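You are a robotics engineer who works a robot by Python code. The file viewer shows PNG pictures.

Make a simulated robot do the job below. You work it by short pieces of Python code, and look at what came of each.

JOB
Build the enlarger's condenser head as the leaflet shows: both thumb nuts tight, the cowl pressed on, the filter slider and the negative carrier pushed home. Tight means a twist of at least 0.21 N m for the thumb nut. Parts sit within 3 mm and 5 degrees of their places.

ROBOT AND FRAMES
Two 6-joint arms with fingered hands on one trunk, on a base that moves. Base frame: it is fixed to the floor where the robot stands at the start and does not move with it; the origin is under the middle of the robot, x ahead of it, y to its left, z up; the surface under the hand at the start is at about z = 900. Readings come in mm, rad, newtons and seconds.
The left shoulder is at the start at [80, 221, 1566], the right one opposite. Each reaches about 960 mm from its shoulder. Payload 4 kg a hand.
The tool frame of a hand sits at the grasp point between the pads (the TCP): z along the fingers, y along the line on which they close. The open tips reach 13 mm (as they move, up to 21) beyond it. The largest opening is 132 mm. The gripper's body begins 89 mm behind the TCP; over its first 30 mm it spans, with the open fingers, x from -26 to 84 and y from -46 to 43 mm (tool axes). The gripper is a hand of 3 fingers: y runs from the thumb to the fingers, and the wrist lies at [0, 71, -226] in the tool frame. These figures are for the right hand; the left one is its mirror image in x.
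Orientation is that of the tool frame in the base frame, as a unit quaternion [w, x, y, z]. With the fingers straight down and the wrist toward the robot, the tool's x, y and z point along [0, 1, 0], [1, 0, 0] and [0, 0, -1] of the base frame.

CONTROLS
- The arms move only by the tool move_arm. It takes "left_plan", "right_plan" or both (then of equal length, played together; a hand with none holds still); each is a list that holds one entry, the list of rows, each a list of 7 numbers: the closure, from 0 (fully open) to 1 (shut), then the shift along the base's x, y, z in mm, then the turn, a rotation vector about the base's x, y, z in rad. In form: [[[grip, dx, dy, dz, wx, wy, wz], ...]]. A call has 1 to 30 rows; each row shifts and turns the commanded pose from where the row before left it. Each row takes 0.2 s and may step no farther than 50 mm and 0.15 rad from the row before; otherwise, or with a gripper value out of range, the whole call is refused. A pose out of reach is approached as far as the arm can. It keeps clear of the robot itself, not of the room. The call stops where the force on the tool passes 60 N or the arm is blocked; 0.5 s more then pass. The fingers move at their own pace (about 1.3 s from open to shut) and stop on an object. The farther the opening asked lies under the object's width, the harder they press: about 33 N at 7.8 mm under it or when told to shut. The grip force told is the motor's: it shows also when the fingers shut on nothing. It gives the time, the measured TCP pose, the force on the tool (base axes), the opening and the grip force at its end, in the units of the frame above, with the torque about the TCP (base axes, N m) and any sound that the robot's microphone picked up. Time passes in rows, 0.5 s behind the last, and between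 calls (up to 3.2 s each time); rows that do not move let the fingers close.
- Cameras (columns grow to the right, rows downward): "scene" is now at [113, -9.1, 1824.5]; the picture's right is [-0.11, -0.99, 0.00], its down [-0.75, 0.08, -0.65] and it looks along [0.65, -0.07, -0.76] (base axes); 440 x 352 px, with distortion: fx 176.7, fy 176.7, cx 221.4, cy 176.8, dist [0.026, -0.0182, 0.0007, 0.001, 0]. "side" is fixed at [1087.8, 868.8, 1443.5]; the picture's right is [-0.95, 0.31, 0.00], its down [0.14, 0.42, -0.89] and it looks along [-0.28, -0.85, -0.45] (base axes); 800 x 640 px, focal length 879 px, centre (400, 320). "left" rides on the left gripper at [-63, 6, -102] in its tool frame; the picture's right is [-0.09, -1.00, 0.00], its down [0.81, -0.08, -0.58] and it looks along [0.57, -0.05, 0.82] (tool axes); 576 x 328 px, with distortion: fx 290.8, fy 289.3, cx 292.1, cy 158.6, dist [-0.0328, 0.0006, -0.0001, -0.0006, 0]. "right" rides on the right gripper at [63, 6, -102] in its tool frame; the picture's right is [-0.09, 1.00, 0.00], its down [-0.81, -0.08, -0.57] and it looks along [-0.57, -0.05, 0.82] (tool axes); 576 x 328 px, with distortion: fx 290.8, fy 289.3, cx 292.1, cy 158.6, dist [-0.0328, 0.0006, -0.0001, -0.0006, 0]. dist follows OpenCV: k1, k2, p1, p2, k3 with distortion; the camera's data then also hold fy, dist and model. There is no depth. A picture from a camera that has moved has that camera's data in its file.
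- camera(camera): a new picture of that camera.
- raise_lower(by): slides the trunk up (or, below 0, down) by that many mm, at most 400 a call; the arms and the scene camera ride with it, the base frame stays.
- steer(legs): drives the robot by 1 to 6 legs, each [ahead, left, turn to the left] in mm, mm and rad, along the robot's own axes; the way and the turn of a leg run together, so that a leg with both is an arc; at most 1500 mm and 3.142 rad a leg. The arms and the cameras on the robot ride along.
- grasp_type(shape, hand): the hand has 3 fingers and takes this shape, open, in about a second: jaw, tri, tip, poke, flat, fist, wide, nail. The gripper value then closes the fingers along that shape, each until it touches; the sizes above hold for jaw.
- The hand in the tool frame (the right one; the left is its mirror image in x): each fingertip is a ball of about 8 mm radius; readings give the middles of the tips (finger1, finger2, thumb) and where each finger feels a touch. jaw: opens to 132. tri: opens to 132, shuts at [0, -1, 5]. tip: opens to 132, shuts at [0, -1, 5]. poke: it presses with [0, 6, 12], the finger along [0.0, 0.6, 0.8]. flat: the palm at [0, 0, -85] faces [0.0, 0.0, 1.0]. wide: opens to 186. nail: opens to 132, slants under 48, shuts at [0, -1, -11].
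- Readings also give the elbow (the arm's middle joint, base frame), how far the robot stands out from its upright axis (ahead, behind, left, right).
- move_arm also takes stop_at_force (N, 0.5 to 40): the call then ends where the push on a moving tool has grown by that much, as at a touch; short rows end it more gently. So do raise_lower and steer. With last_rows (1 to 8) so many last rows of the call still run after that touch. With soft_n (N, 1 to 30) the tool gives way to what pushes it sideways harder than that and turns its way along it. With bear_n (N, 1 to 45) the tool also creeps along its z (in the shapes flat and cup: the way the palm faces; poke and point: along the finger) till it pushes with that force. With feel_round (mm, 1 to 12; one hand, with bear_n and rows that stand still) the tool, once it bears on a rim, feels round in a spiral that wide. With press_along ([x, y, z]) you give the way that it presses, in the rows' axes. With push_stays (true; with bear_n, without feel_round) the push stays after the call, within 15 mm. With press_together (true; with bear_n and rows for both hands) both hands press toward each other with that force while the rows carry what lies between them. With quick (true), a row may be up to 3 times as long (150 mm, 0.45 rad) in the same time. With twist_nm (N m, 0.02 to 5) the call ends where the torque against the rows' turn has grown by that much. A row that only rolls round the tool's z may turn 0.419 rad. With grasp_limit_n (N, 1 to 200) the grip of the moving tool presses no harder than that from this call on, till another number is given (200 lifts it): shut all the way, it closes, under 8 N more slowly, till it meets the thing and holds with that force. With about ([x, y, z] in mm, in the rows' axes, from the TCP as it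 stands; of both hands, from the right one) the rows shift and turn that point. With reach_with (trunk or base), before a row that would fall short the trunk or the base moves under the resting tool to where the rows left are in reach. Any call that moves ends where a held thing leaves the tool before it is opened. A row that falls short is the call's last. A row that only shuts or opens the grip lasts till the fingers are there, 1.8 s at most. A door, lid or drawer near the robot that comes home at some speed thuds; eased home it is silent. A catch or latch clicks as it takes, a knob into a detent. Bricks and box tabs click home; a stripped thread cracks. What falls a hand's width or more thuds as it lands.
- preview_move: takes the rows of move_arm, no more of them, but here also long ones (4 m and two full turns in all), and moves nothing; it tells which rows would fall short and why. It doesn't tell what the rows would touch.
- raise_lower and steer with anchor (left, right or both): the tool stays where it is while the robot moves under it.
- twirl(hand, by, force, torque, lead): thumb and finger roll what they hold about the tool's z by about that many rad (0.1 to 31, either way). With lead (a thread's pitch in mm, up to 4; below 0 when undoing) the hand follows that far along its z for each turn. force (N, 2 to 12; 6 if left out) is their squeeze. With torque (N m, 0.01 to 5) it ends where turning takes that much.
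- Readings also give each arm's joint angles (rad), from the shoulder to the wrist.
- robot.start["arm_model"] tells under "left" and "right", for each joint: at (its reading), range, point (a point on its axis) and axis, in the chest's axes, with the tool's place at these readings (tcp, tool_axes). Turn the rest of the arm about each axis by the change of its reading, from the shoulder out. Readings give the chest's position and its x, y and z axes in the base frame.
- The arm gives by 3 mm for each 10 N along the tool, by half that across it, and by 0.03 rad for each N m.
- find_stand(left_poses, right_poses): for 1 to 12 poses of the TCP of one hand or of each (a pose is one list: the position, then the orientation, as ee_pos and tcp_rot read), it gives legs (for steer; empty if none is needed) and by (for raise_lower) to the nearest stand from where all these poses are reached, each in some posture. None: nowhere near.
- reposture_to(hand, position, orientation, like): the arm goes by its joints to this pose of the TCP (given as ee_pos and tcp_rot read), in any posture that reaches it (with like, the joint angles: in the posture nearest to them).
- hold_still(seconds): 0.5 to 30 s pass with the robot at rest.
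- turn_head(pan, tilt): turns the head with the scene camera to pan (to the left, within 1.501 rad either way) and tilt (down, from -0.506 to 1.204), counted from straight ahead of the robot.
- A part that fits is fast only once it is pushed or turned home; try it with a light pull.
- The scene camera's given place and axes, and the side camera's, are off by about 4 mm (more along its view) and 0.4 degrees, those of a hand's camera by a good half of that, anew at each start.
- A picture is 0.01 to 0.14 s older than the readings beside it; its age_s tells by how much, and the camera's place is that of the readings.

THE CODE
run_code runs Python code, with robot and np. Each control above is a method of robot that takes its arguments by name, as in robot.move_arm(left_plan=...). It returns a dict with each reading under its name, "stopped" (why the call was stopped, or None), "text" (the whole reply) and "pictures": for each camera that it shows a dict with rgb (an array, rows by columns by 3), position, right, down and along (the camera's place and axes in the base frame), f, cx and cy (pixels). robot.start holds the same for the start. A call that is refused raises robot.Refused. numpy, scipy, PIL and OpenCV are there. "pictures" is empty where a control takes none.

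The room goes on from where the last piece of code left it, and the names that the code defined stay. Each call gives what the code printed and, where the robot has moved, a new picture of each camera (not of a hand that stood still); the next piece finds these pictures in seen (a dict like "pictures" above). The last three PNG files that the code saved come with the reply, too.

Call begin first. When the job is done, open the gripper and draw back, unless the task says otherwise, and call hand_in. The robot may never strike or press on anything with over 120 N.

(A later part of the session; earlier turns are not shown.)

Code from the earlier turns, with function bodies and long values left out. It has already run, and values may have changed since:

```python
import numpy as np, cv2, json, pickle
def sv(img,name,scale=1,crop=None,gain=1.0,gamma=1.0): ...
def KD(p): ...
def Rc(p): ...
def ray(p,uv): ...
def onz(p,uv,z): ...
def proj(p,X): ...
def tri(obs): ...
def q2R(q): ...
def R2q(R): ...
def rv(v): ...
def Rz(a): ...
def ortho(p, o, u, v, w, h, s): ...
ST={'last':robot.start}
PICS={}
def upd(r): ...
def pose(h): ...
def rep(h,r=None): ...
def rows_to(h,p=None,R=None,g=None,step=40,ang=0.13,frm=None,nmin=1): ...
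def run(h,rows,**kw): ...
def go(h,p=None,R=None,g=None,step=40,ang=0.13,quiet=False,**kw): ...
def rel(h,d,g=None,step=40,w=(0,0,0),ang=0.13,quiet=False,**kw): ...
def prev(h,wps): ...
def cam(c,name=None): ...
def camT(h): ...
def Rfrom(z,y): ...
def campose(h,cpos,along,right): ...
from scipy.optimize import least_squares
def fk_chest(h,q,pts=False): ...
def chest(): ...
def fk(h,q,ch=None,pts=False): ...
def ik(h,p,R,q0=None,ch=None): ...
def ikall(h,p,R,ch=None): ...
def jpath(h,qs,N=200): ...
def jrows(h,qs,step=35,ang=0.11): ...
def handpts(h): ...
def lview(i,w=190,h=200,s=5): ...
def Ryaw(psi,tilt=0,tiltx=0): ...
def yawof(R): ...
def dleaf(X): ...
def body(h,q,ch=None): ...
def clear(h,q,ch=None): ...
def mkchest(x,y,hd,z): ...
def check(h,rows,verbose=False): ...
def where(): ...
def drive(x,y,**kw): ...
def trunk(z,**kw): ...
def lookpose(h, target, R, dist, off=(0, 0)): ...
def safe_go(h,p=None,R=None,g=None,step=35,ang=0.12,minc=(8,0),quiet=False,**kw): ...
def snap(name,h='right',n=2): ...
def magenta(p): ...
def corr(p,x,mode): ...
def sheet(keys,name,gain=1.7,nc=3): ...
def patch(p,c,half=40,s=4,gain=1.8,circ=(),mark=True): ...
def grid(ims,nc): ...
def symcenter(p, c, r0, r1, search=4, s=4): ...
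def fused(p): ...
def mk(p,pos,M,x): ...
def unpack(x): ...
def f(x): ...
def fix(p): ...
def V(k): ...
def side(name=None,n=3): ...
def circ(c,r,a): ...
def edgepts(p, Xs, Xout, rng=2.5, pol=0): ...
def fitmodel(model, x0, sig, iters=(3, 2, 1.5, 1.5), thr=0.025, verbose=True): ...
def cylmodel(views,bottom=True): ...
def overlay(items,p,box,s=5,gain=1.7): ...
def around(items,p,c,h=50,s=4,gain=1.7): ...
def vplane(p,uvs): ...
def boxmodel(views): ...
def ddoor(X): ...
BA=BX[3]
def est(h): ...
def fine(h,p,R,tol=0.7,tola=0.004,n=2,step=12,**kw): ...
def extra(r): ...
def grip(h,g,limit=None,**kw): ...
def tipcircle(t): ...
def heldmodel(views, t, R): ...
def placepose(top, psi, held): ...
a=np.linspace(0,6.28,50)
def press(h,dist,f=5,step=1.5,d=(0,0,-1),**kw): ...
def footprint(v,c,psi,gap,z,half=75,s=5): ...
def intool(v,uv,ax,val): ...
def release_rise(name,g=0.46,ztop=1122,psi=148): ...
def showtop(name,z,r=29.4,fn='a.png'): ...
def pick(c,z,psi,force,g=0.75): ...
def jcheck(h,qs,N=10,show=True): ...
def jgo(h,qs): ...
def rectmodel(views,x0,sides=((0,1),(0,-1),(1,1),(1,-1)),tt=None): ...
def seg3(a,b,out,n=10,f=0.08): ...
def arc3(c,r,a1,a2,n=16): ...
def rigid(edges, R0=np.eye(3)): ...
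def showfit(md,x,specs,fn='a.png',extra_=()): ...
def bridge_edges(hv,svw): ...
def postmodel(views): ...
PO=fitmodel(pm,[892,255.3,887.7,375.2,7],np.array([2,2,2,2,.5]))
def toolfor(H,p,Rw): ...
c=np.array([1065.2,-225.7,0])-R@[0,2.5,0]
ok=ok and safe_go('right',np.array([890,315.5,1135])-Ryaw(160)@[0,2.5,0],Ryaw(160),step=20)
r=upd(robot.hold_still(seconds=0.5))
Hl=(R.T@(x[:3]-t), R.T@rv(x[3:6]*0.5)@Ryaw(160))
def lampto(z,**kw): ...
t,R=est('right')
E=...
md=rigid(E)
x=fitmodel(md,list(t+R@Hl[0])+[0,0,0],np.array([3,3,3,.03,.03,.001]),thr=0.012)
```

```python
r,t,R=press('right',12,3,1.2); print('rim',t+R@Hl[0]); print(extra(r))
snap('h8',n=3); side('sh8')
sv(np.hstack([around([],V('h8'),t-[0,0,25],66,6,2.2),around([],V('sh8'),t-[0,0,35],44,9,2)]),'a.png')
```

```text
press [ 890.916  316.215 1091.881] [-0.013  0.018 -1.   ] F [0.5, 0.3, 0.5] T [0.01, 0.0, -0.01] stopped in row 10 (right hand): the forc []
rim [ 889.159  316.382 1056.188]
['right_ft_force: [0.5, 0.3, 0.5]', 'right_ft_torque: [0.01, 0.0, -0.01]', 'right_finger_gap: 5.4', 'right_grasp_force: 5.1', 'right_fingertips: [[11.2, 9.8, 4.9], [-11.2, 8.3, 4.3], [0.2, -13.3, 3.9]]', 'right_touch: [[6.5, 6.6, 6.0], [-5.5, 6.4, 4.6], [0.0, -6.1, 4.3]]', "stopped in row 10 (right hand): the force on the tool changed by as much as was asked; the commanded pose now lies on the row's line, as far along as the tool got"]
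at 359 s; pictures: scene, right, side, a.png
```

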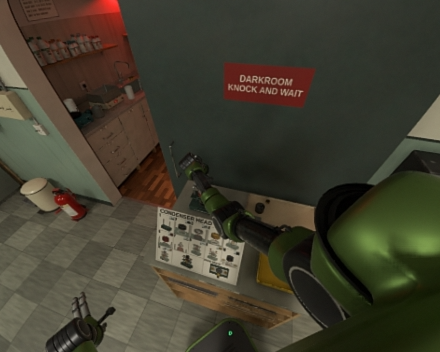

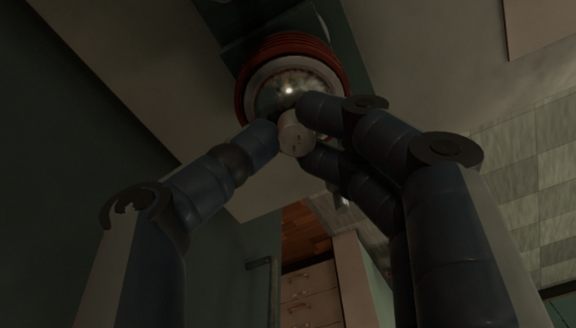

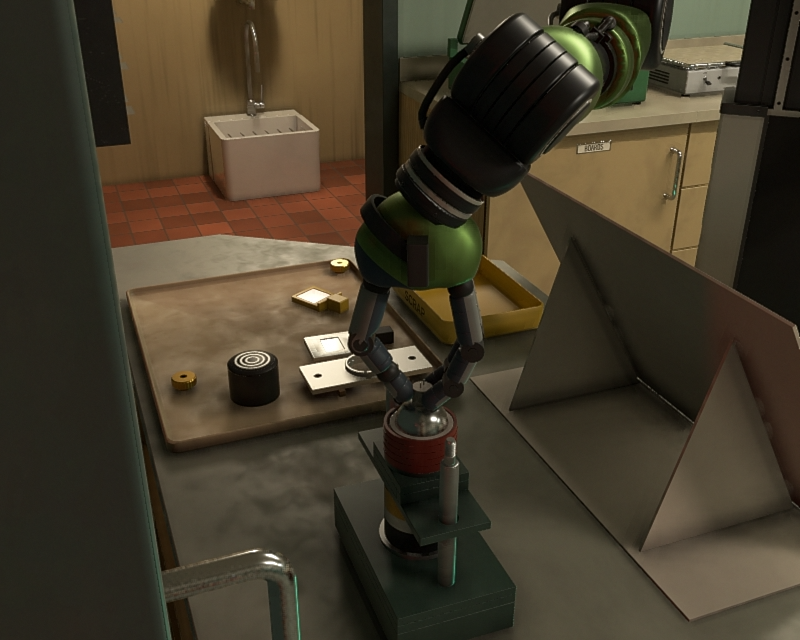

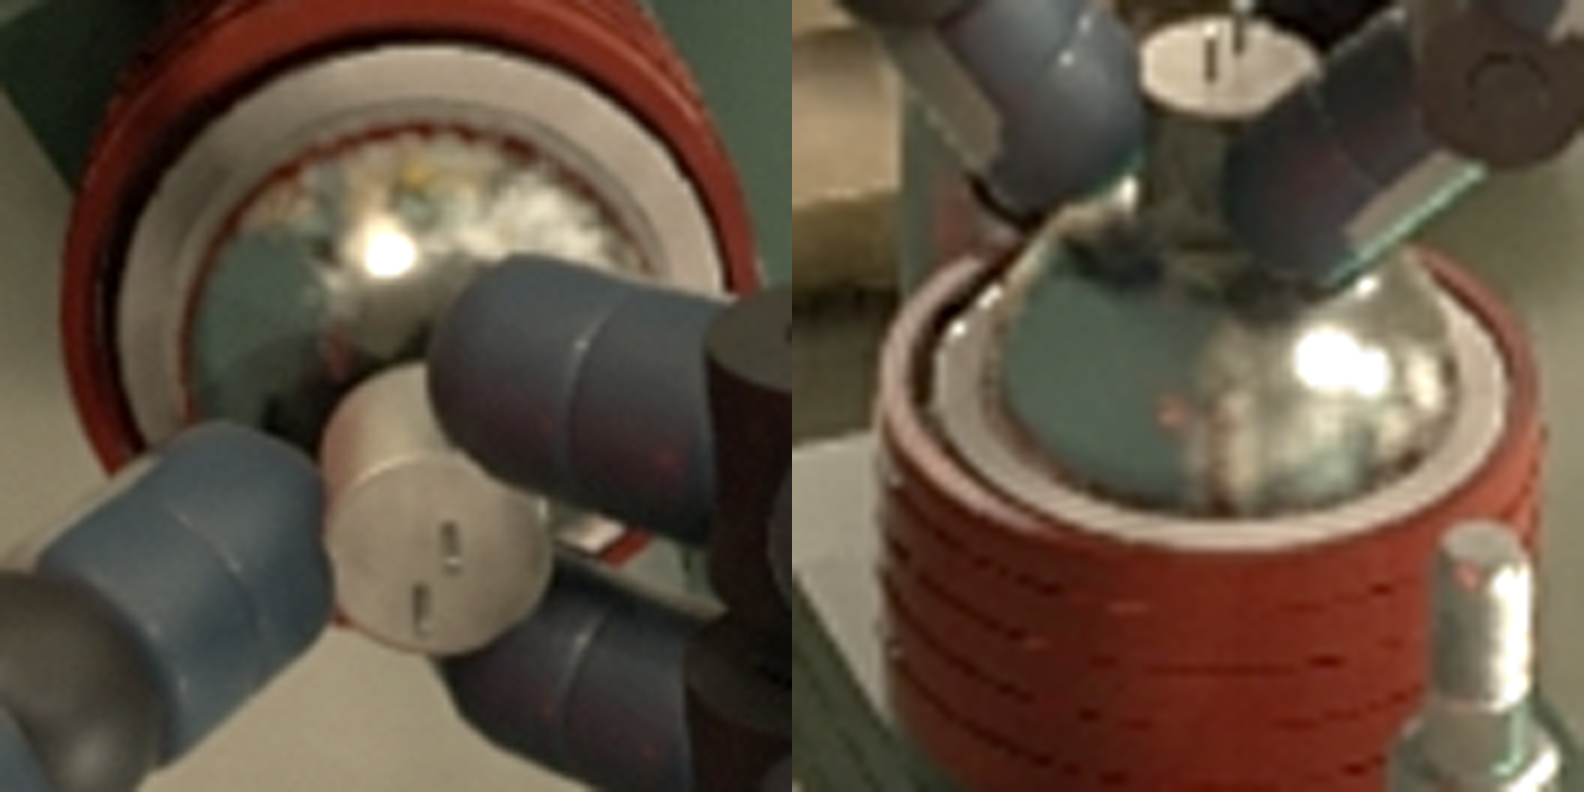

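```python
release_rise('k13',g=0.72,psi=160,ztop=1150); showtop('k13',1057.8)
x0=[839.6,-18.7,919.5,np.radians(93.3),29,75]
vs=['d6','c7','d5','side0','c8']
md=rectmodel(vs,x0,tt=[np.linspace(-.95,-.55,6),np.linspace(.55,.95,6)]); PL=fitmodel(md,x0,np.array([2,2,2,.05,3,3])); print(np.degrees(PL[3]))
sv(np.hstack([footprint('d6',PL[:2],93.3,66,919.5,half=100,s=4),around([A for p,A,B,_ in md(PL) if p is V('side0')],V('side0'),PL[:3],80,5,1.2)]),'b.png')
for xb,yb in [(204,-59),(204,-160),(150,-100),(120,-59),(150,-180)]:
  ch=(np.array([xb,yb,1585]),chest()[1]); o=[]
  for t_,psi in [((840,-19,921),93.3),((840,-19,1000),93.3),((790,-100,920),93),((825,-215,920),120)]:
    q,e,m_=ik('right',np.array(t_),Ryaw(psi),[0.7,0.5,0,1,-0.6,-1.5,-1.5],ch); o.append((round(e,1),round(m_,2),round(q[3],2),clear('right',q,ch)[0]))
  print(xb,yb,np.array(o).tolist())
```

```text
['right_ft_force: [0.5, -0.2, -0.3]', 'right_mean force: [-0.05, 0.08, 0.3]', 'right_ft_torque: [0.02, 0.0, -0.01]', 'right_finger_gap: 35.9', 'right_grasp_force: 0.1', 'right_fingertips: [[12.0, 26.0, 5.0], [-12.0, 26.7, 6.0], [-0.4, -27.2, 4.8]]']
right t 363.8 pos [ 890.8  316.  1150.9] z [ 0.001 -0.004 -1.   ] y [-0.941  0.339 -0.002] F [-0.3, -1.0, 1.2] T [-0.01, 0.03, 0.02] gap 35.9 gf 0.0 stop None {}
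[839.734 -18.628 919.707   1.627  29.924  75.413] n 111 of 132 med 0.105
93.19187762755672
204 -59 [[0.0, 0.3, 1.22, -13.0], [0.0, 0.11, 1.48, 15.0], [0.0, 0.34, 1.48, 25.0], [0.0, 0.85, 1.52, 112.0]]
204 -160 [[0.0, 0.26, 0.97, 18.0], [0.0, 0.05, 1.28, 41.0], [0.0, 0.22, 1.35, 44.0], [0.0, 0.68, 1.49, 138.0]]
150 -100 [[0.0, 0.37, 0.88, 3.0], [0.0, 0.16, 1.21, 30.0], [0.0, 0.34, 1.26, 30.0], [0.0, 0.81, 1.34, 125.0]]
120 -59 [[0.0, 0.45, 0.8, 0.0], [0.0, 0.23, 1.15, 28.0], [0.0, 0.42, 1.19, 20.0], [0.0, 0.89, 1.23, 114.0]]
150 -180 [[0.0, 0.43, 0.52, 35.0], [0.0, 0.15, 0.99, 53.0], [0.0, 0.28, 1.12, 42.0], [0.0, 0.7, 1.3, 138.0]]
at 364 s; pictures: scene, right, side, a.png, b.png
```

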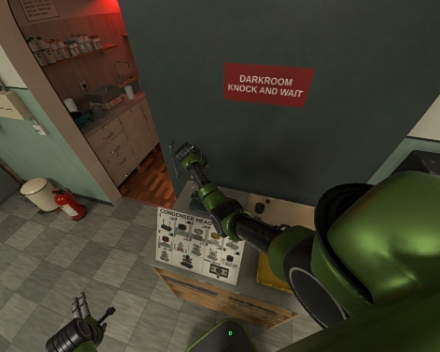

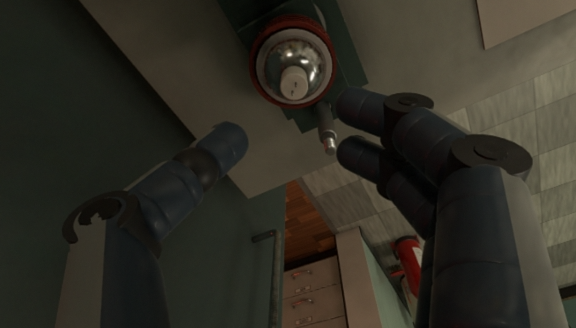

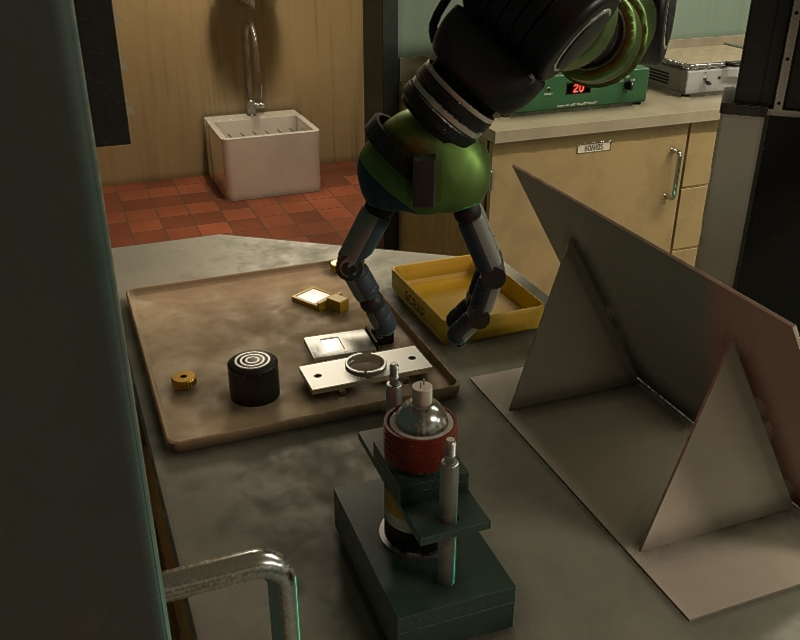

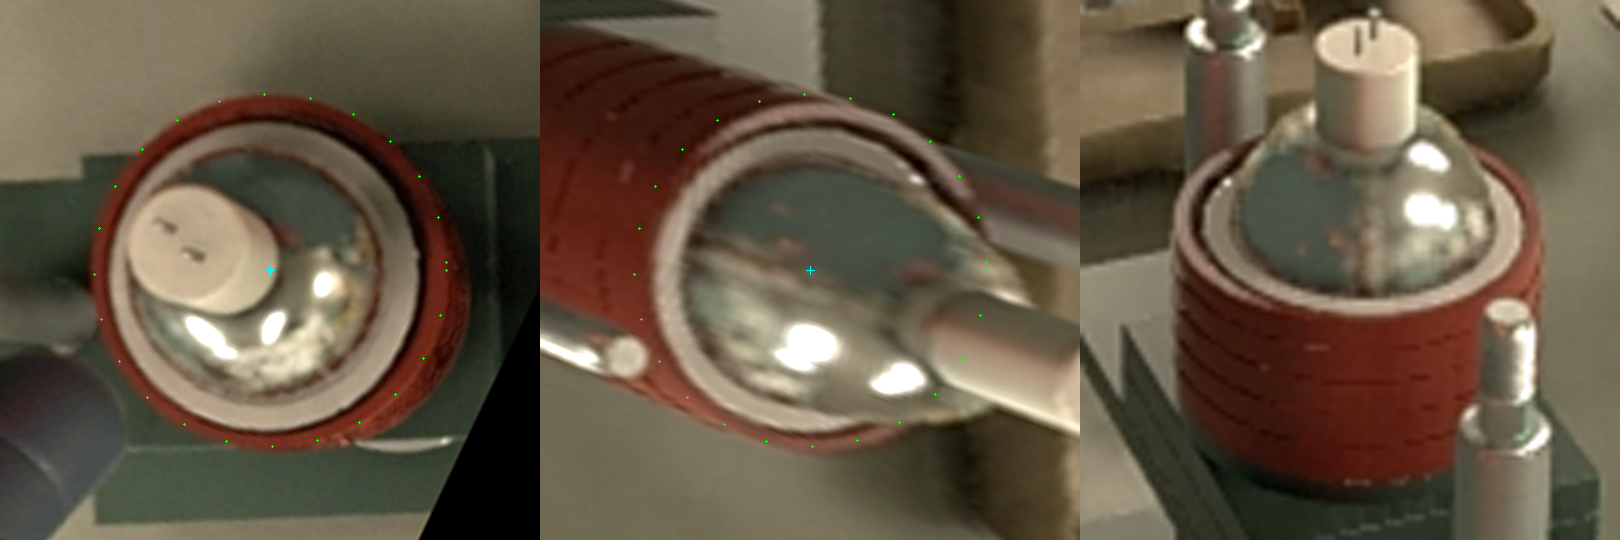

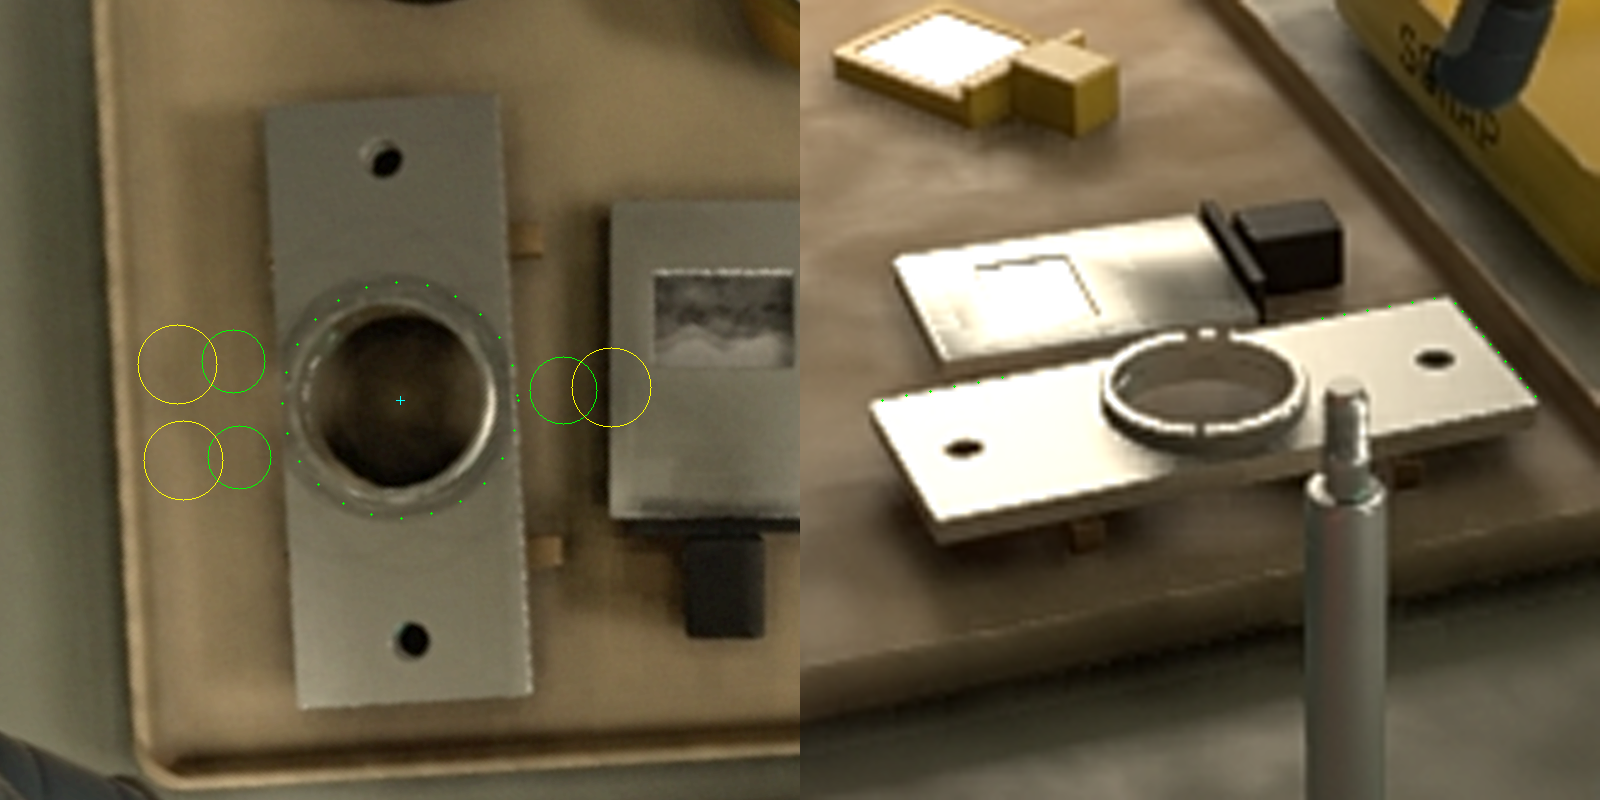

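```python
safe_go('right',[930,100,1140],Ryaw(150))
safe_go('right',[890,60,1100],Ryaw(130))
drive(160,-170)
R=Ryaw(93.2)
safe_go('right',[839.7,-18.6,985],R,g=0.47)
fine('right',[839.7,-18.6,965],R)
snap('p0',n=3); side('sp0'); print(ST['last']['right_joint angles'])
md=rectmodel(['p0'],PL,tt=[np.linspace(-.95,-.55,6),np.linspace(.55,.95,6)])
sv(footprint('p0',PL[:2],93.2,70,919.7,half=90,s=5),'a.png')
print(check('right',rows_to('right',[839.7,-18.6,921],R)))
```

```text
right t 366.1 pos [ 928.4  101.4 1138.5] z [ 0.001  0.003 -1.   ] y [-0.866  0.5    0.001] F [-0.4, 0.0, 0.2] T [-0.02, 0.02, 0.02] gap 35.9 gf 0.1 stop None {}
right t 367.3 pos [ 889.7   59.1 1101.9] z [ 0.005 -0.002 -1.   ] y [-0.641  0.767 -0.005] F [0.7, -0.5, -0.7] T [-0.01, 0.01, -0.01] gap 35.9 gf 0.2 stop None {}
drive None [162.9, -168.1, 0.887] [164.7, -163.1, 1585.3] [601.0, 290.0, 348.0, 525.0]
right t 371.9 pos [838.3 -20.5 987.4] z [ 0.    -0.006 -1.   ] y [-0.062  0.998 -0.006] F [1.1, 0.1, 0.2] T [0.0, -0.01, 0.0] gap 70.6 gf 0.0 stop None {}
fine [840.294 -17.903 963.913] err [ 0.594  0.697 -1.087] ang mrad [ 3.049  5.026 -3.354] F [0.6, -0.3, 0.8]
[0.309, 0.478, 0.0, 0.97, -0.604, -1.799, -1.08]
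([24, 227, np.float64(0.28), 0], array([ 0.304,  0.551,  0.   ,  0.714, -0.591, -1.65 , -0.973]))
at 374 s; pictures: scene, right, left, side, a.png
```

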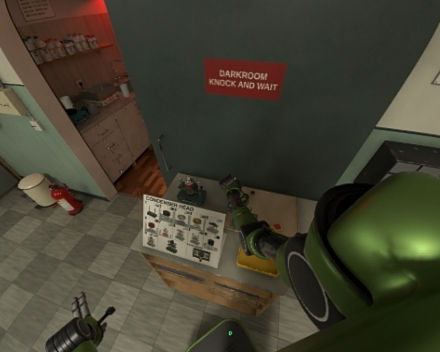

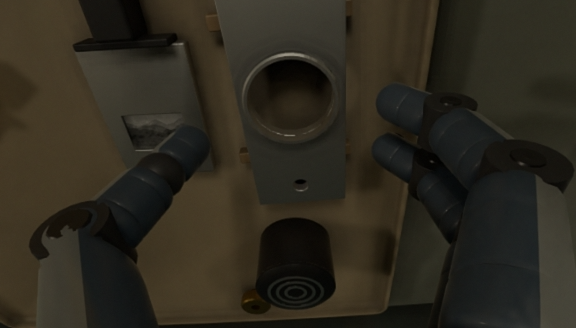

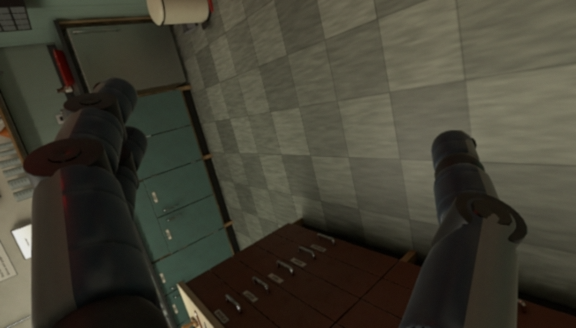

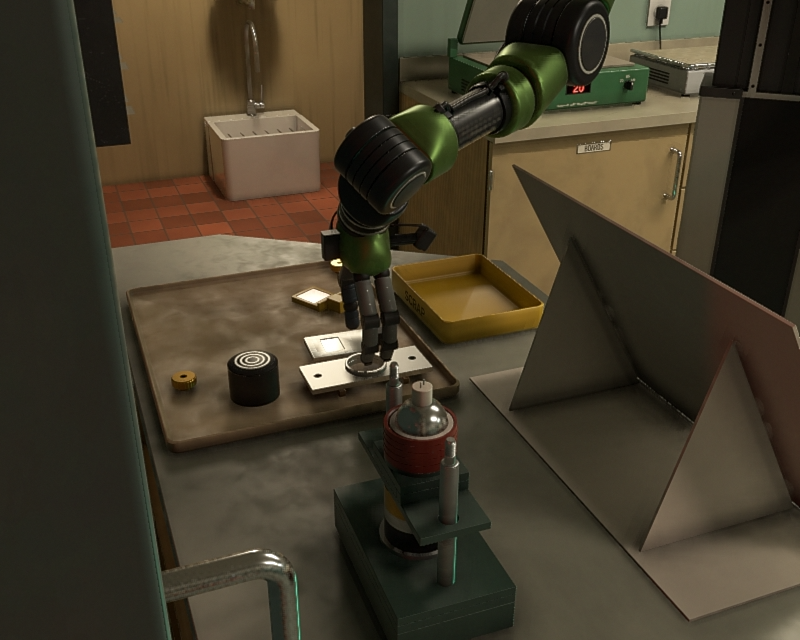

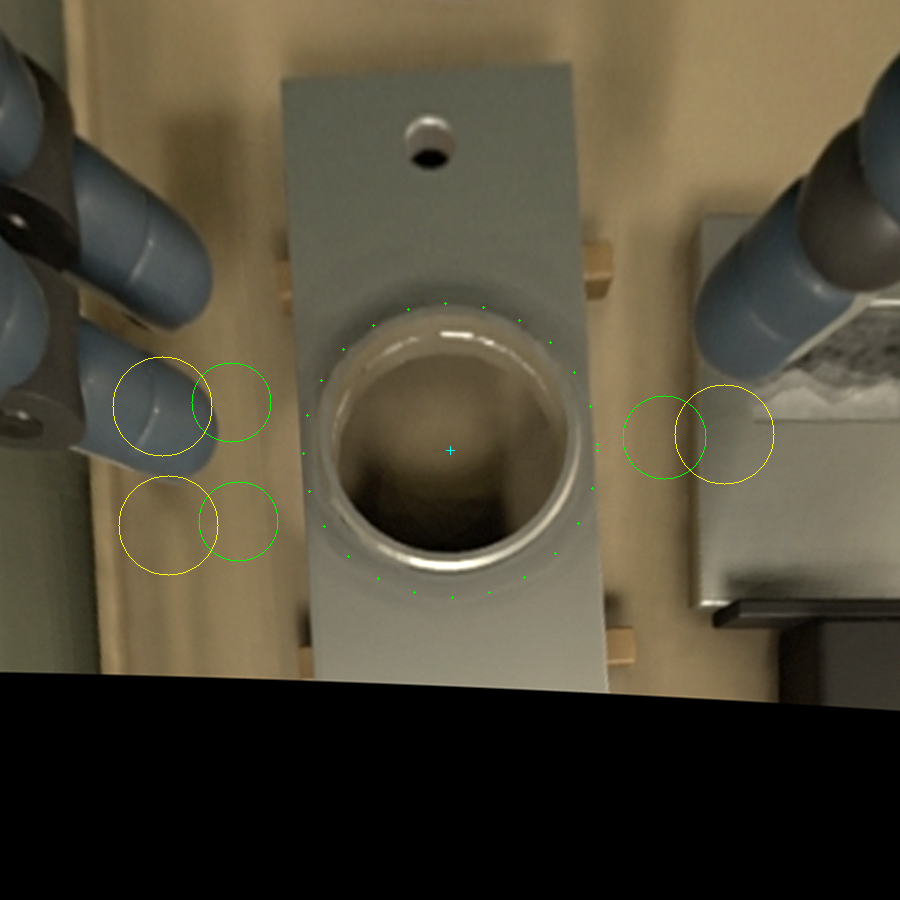

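```python
run('right',[[0.5,0,0,0,0,0,0]]*2)
fine('right',[839.9,-18.4,936],R,step=6,stop_at_force=4)
r=fine('right',[839.9,-18.4,921.3],R,step=2,tol=0.9,stop_at_force=3); print(extra(ST['last']))
snap('p1'); side('sp1')
if not (r and r['stopped']):
    r=grip('right',0.78,20); snap('p2')
    r=run('right',[[0.78,0,0,3,0,0,0]]*4+[[0.78,0,0,10,0,0,0]]*4,stop_at_force=8); print(extra(r))
    snap('p3',n=3); side('sp3'); t,Rr=est('right')
    sv(np.hstack([PICS['p2']['rgb'][:,150:450],PICS['p3']['rgb'][:,150:450]]),'a.png',2,gain=2); sv(around([],V('sp3'),t,80,6,1.3),'b.png')
```

```text
fine [838.761 -18.848 935.865] err [-1.139 -0.448 -0.135] ang mrad [ 3.143 -1.891  6.482] F [0.2, 0.0, -0.4]
fine [840.592 -19.786 920.911] err [ 0.692 -1.386 -0.389] ang mrad [-7.82   6.389 -2.931] F [-0.4, 0.2, 1.0]
['right_ft_force: [-0.4, 0.2, 1.0]', 'right_ft_torque: [0.05, 0.01, 0.01]', 'right_finger_gap: 66.4', 'right_grasp_force: 0.1', 'right_fingertips: [[11.7, 41.0, 5.1], [-12.1, 40.6, 5.0], [-0.1, -42.7, 4.4]]', 'right_touch: [[8.5, 42.2, 15.7], -, -]']
['right_ft_force: [-0.5, -0.3, 0.3]', 'right_mean force: [-0.19, 0.66, 1.17]', 'right_ft_torque: [0.06, -0.02, 0.01]', 'right_finger_gap: 52.8', 'right_grasp_force: 20.5', 'right_fingertips: [[11.8, 35.0, 4.8], [-12.4, 34.5, 5.8], [0.7, -34.2, 2.8]]', 'right_touch: [[11.8, 30.1, 4.7], [-12.0, 30.3, 5.6], [0.0, -28.0, 3.0]]']
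['right_ft_force: [0.2, 0.3, -1.0]', 'right_ft_torque: [-0.01, 0.02, 0.02]', 'right_finger_gap: 52.8', 'right_grasp_force: 19.8', 'right_fingertips: [[11.8, 35.0, 4.8], [-12.4, 34.5, 5.8], [0.7, -34.2, 2.8]]', 'right_touch: [[12.2, 30.0, 5.4], [-11.6, 28.9, 5.2], [-0.1, -27.2, 3.5]]']
at 385 s; pictures: scene, right, side, a.png, b.png
```

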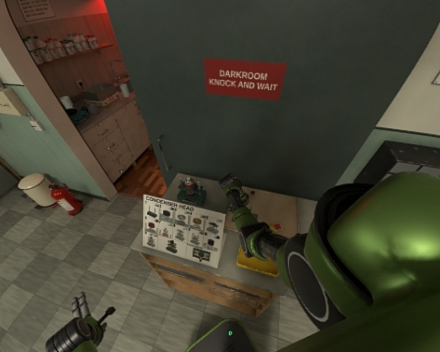

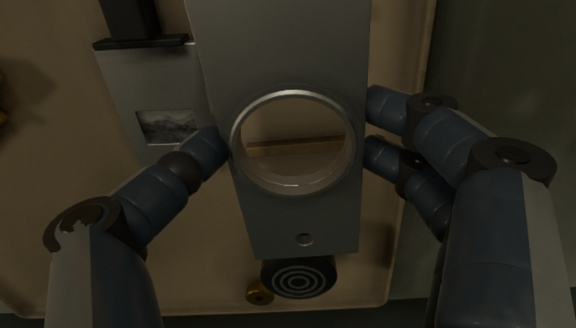

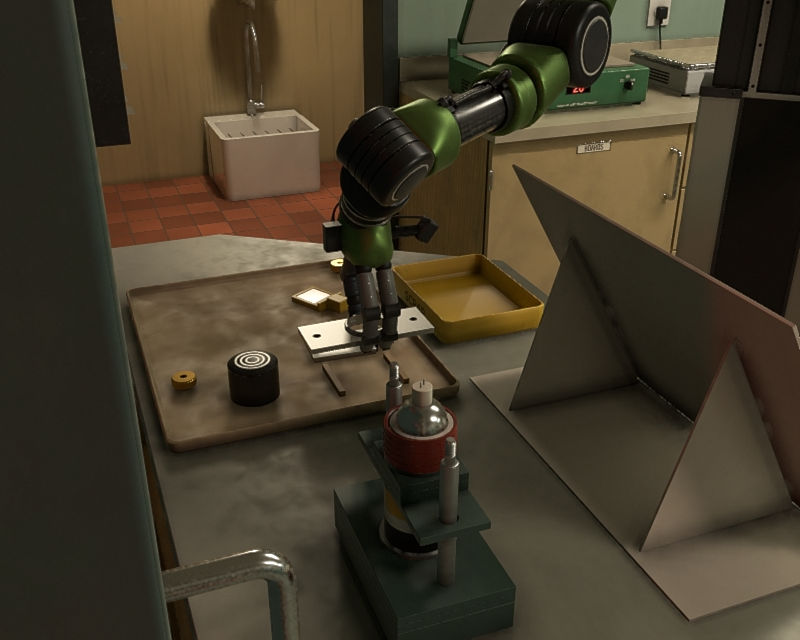

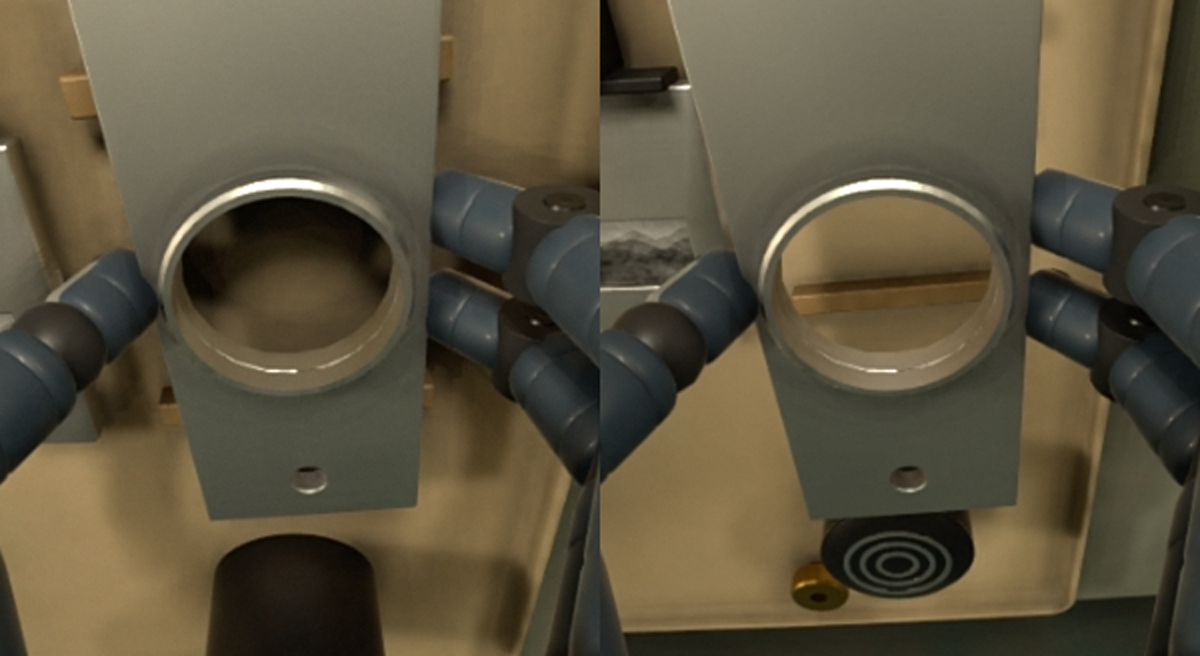

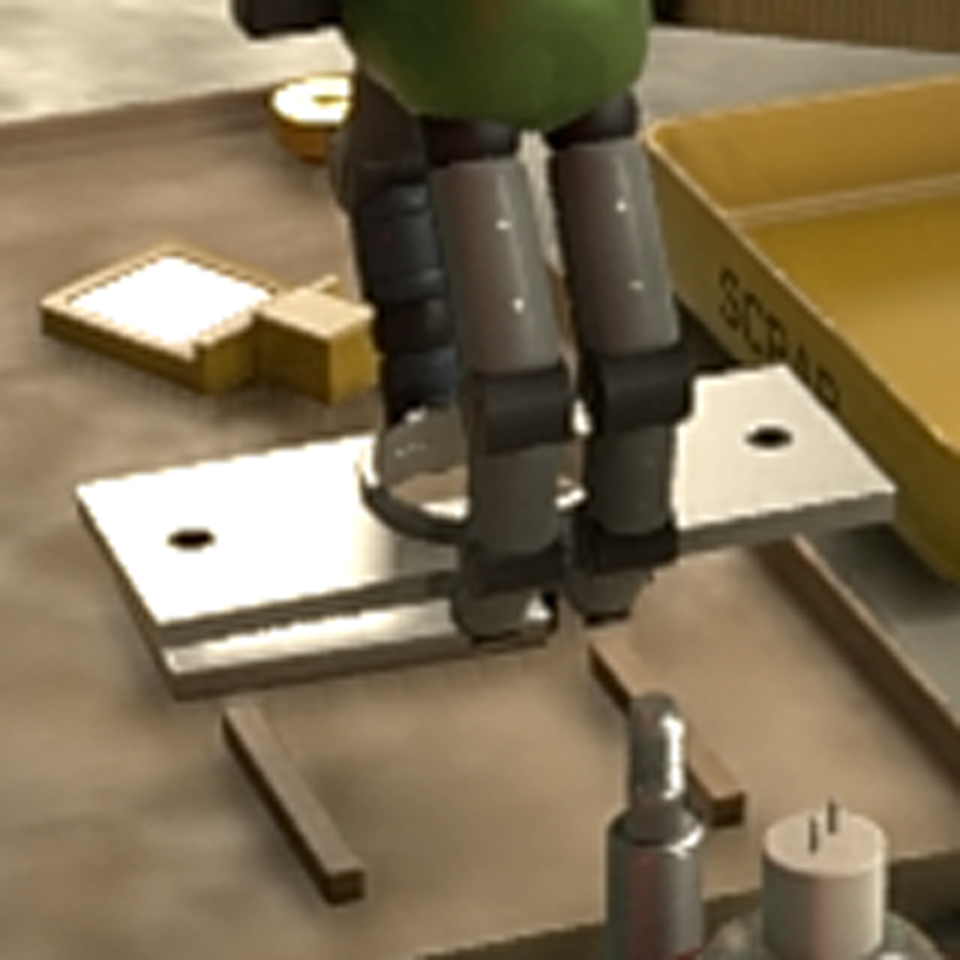

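```python
ok=safe_go('right',[850,-20,1040],Ryaw(125),ang=0.08,step=20)
ok=ok and safe_go('right',[870,-20,1130],Ryaw(150),ang=0.08,step=20)
drive(203,-60)
ok=ok and safe_go('right',[889.7,315.2,1135],Ryaw(182.15),ang=0.08,step=20)
fine('right',[889.7,315.2,1120],Ryaw(182.15),step=5,stop_at_force=4); print(extra(ST['last']))
snap('p4',n=3); side('sp4'); t,R=est('right')
def plate_edges(hv,svw,hx=30.0,hy=75.3,th=5.5,rh=4.75):
    E=[]
    if hv: E+=[(hv,seg3([-hx,hy,0],[hx,hy,0],[0,1,0]),0),(hv,seg3([hx,25,0],[hx,hy,0],[1,0,0],10),0),(hv,seg3([-hx,25,0],[-hx,hy,0],[-1,0,0],10),0),(hv,seg3([-hx,-50,0],[-hx,-25,0],[-1,0,0],8),0),(hv,seg3([hx,-50,0],[hx,-15,0],[1,0,0],8),0),(hv,arc3([0,60.05,0],rh,0,6.2,14),0)]
    if svw: E+=[(svw,seg3([-hx,hy,-th],[hx,hy,-th],[0,1,0]),0),(svw,seg3([-hx,25,0],[-hx,hy,0],[-1,0,0]),0),(svw,seg3([hx,15,-th],[hx,hy,-th],[1,0,0]),0),(svw,seg3([-hx,-hy,0],[hx,-hy,0],[0,-1,0]),0),(svw,arc3([0,60.05,0],rh,0,6.2,14),0),(svw,arc3([0,-60.05,0],rh,0,6.2,14),0)]
    return E
md=rigid(plate_edges('p4','sp4'),Rz(BA)); x=fitmodel(md,list(t-[0,0,1.5])+[0,0,0],np.array([3,3,3,.03,.03,.03]),thr=0.012)
showfit(md,x,[('p4',t,130,3,2.2),('sp4',t-[0,0,5],78,5,1.6)]); print(t,'in tool',R.T@(x[:3]-t))
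```

```text
right t 386.4 pos [ 850.9  -18.5 1040. ] z [ 0.002  0.001 -1.   ] y [-0.572  0.82  -0.001] F [0.4, 0.4, -2.0] T [-0.02, 0.02, -0.01] gap 52.8 gf 19.4 stop None {'right_touch': [[12.0, 29.7, 4.9], [-11.7, 28.8, 5.8], [0.1, -28.7, 2.8]]}
right t 388.1 pos [ 869.9  -21.4 1129.5] z [-0.006  0.006 -1.   ] y [-0.867  0.498  0.008] F [0.2, -0.4, -1.7] T [0.03, -0.02, -0.01] gap 52.8 gf 20.1 stop None {'right_touch': [[12.0, 30.4, 5.0], [-12.4, 30.0, 4.9], [-0.2, -27.7, 2.1]]}
drive None [204.0, -59.1, 0.887] [203.0, -60.3, 1585.7] [610.0, 290.0, 347.0, 529.0]
right t 393.3 pos [ 888.9  317.6 1136.1] z [-0.001  0.001 -1.   ] y [-0.999 -0.034  0.001] F [-0.1, -0.4, -1.2] T [-0.02, -0.03, 0.03] gap 52.6 gf 20.1 stop None {'right_touch': [[12.4, 29.8, 5.3], [-11.9, 30.4, 4.8], [0.6, -27.7, 3.2]]}
fine [ 889.71   316.088 1118.411] err [ 0.01   0.888 -1.589] ang mrad [ 0.815  3.707 -2.759] F [0.5, 0.2, -1.2]
['right_ft_force: [0.5, 0.2, -1.2]', 'right_ft_torque: [-0.01, 0.0, 0.03]', 'right_finger_gap: 52.6', 'right_grasp_force: 19.9', 'right_fingertips: [[11.8, 35.0, 4.8], [-12.4, 34.5, 5.8], [0.7, -34.2, 2.8]]', 'right_touch: [[11.5, 29.6, 4.4], [-12.2, 29.2, 5.2], [0.2, -28.5, 3.4]]']
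[ 888.894  314.955 1116.862   -0.008   -0.002   -0.005] n 78 of 128 med 0.24
[ 889.71   316.088 1118.411] in tool [1.105 0.85  1.552]
at 395 s; pictures: scene, right, left, side, a.png
```

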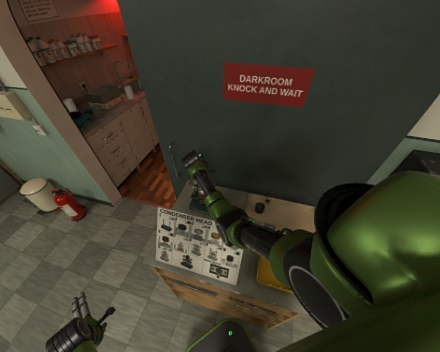

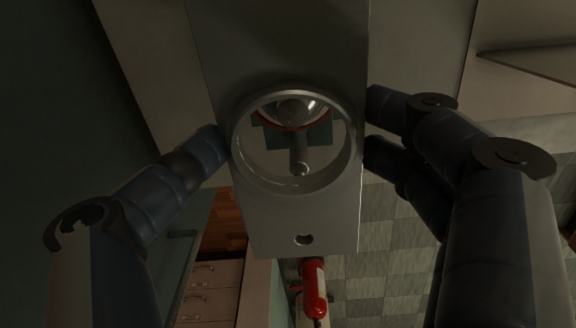

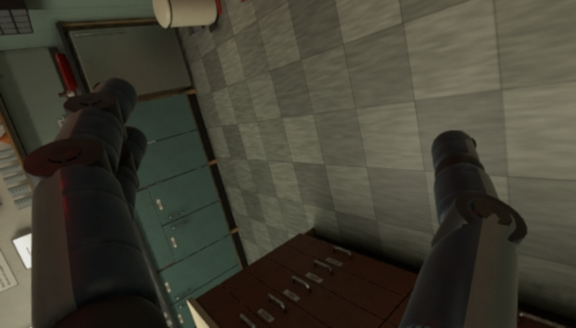

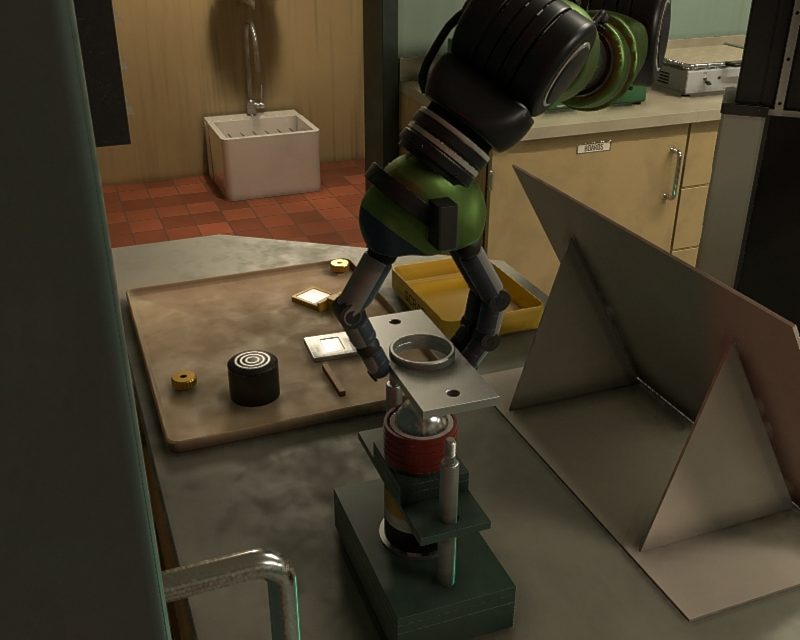

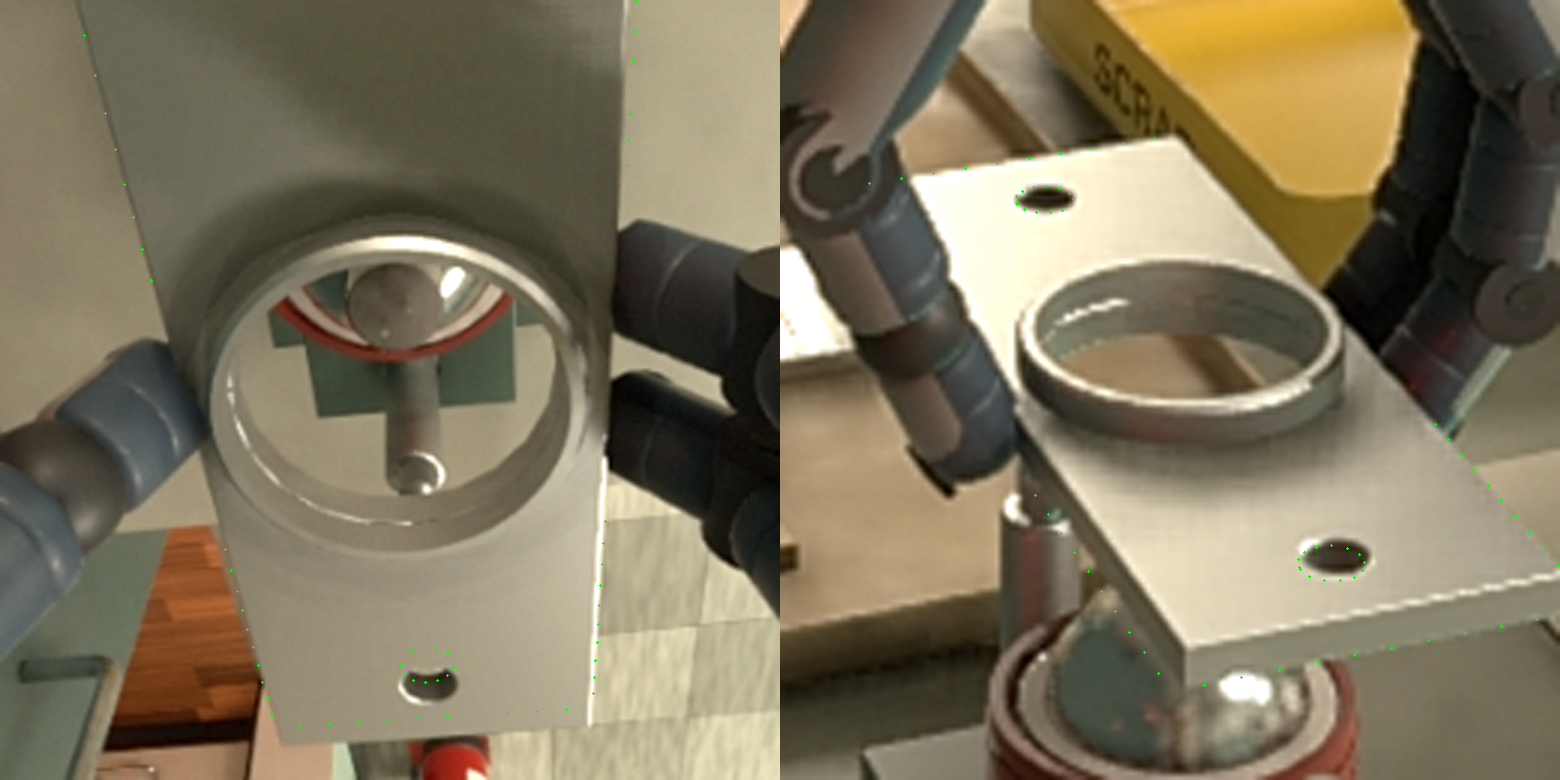

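```python
def uncrop(v,c,h,s,xy):
    u,w=np.round(proj(V(v),np.array(c,float))).astype(int); return np.array([u-h+(xy[0]+.5)/s-.5,w-h+(xy[1]+.5)/s-.5])
C1=[('p4',[0,60.05,0],uncrop('p4',t,130,3,(429,685))),('p4',[30,75.3,0],uncrop('p4',t,130,3,(281,745))),('p4',[-30,75.3,0],uncrop('p4',t,130,3,(592,724)))]
cs=t-[0,0,5]
C1+=[('sp4',X_,uncrop('sp4',cs,78,5,(xy[0]-780,xy[1]))) for X_,xy in [([0,60.05,0],(1336,556)),([0,-60.05,0],(1045,197)),([30,75.3,0],(1190,650)),([-30,-75.3,0],(1175,138))]]
def f(x):
    Rw=rv(x[3:])@Rz(BA); return np.concatenate([proj(V(v),Rw@np.array(X_)+x[:3])-uv for v,X_,uv in C1])
s=least_squares(f,list(t)+[0,0,0]); print(s.x,s.fun)
x=fitmodel(md,s.x,np.array([3,3,3,.03,.03,.03]),iters=(1.5,1.2),thr=0.012)
showfit(md,x,[('p4',t,130,3,2.2),('sp4',t-[0,0,5],78,5,1.6)]); print(t,'in tool',R.T@(x[:3]-t))
```

```text
[ 889.308  317.514 1118.632   -0.001   -0.007    0.007] [ 0.188 -0.482 -0.807  0.888  1.371 -0.188  0.774  0.385 -0.593  0.563 -1.516  0.431  0.515 -0.617]
[ 889.395  317.87  1118.717   -0.004   -0.017    0.009] n 96 of 128 med 0.34
[ 889.71   316.088 1118.411] in tool [-1.793  0.254 -0.303]
at 395 s; pictures: a.png
```

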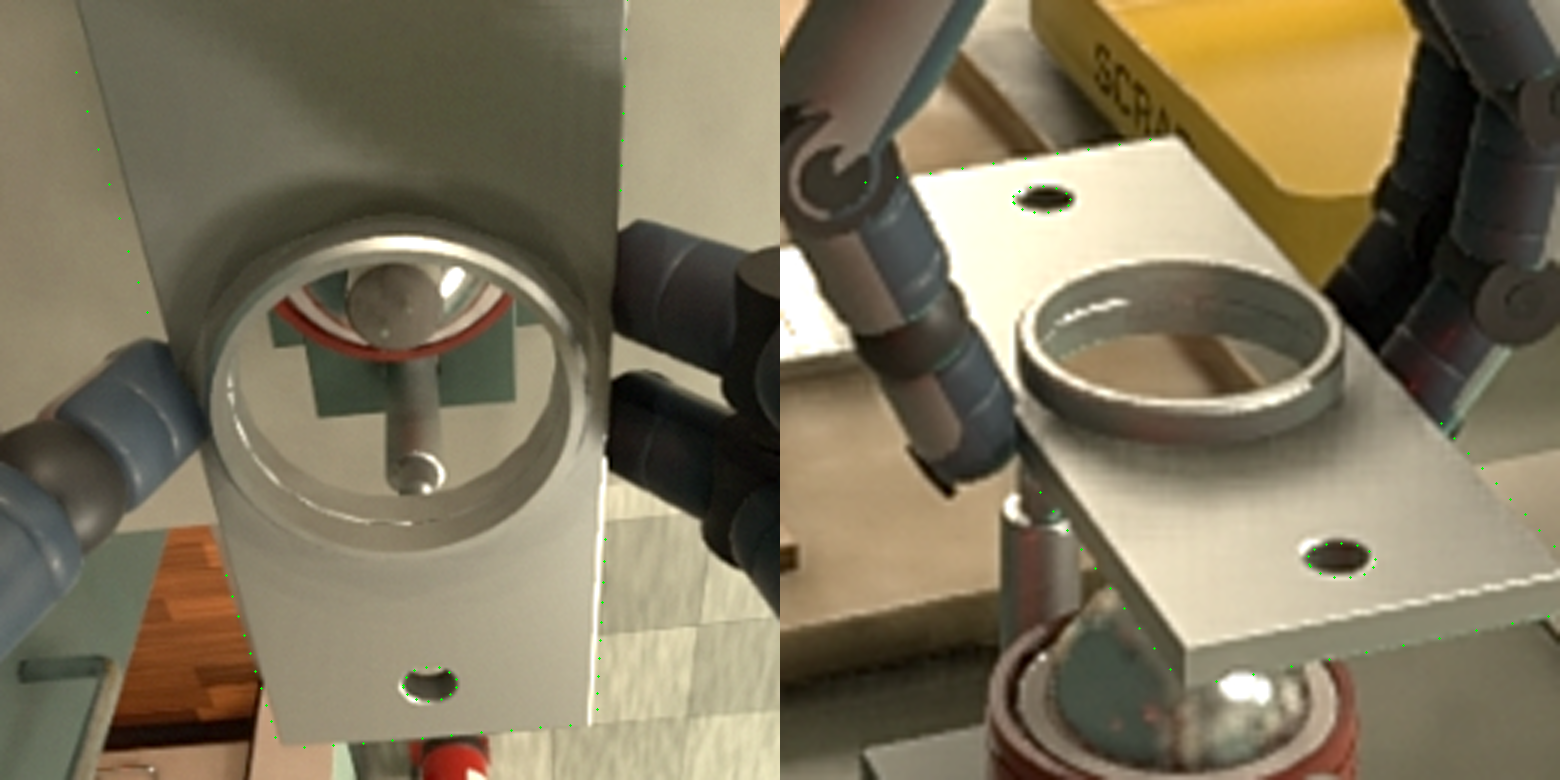

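```python
md=rigid(plate_edges('p4','sp4',29.0,75.1,6),Rz(BA)); x=fitmodel(md,s.x,np.array([3,3,3,.03,.03,.03]),iters=(2,1.5,1.2),thr=0.012)
Hp=(R.T@(x[:3]-t), R.T@rv(x[3:6])@Rz(BA)); print(Hp)
pp,Rp=toolfor(Hp,[889.4,315.1,1100],Rz(BA)); fine('right',pp,Rp,step=4,stop_at_force=3)
pp,Rp=toolfor(Hp,[889.4,315.1,1088],Rz(BA)); fine('right',pp,Rp,step=3,stop_at_force=3,tol=0.8)
snap('p5',n=3); side('sp5'); t,R=est('right')
md=rigid(plate_edges('p5','sp5',29.0,75.1,6),Rz(BA)); x=fitmodel(md,list(t+R@Hp[0])+[0,0,0],np.array([3,3,3,.03,.03,.03]),iters=(2,1.5,1.2),thr=0.012)
for sg in (-1,1): print('hole',x[:3]+rv(x[3:])@Rz(BA)@[0,60.05*sg,0])
print(PO)
showfit(md,x,[('p5',t,130,3,2.2),('sp5',t-[0,0,5],78,5,1.6)],extra_=[circ([PO[i],PO[i+1],z],7,a[::3]) for i in (0,2) for z in (1057,1030)])
```

```text
[ 889.052  317.856 1118.827   -0.002   -0.009   -0.003] n 113 of 128 med 0.215
(array([-1.791,  0.598, -0.412]), array([[-0.   , -1.   , -0.003],
       [-1.   ,  0.   ,  0.013],
       [-0.013,  0.003, -1.   ]]))
fine [ 888.536  313.003 1099.271] err [-1.523 -0.331 -0.304] ang mrad [1.172 3.342 6.851] F [0.1, -1.1, -1.0]
fine [ 889.739  314.135 1087.483] err [-0.32   0.801 -0.091] ang mrad [ 2.789 -1.098 -1.535] F [-0.6, -0.2, -1.7]
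[ 889.098  316.038 1087.371    0.002    0.004   -0.006] n 107 of 128 med 0.335
hole [ 890.963  256.017 1087.217]
hole [ 887.233  376.059 1087.524]
[891.991 254.938 887.402 374.995   7.002]
at 399 s; pictures: scene, right, side, a.png
```

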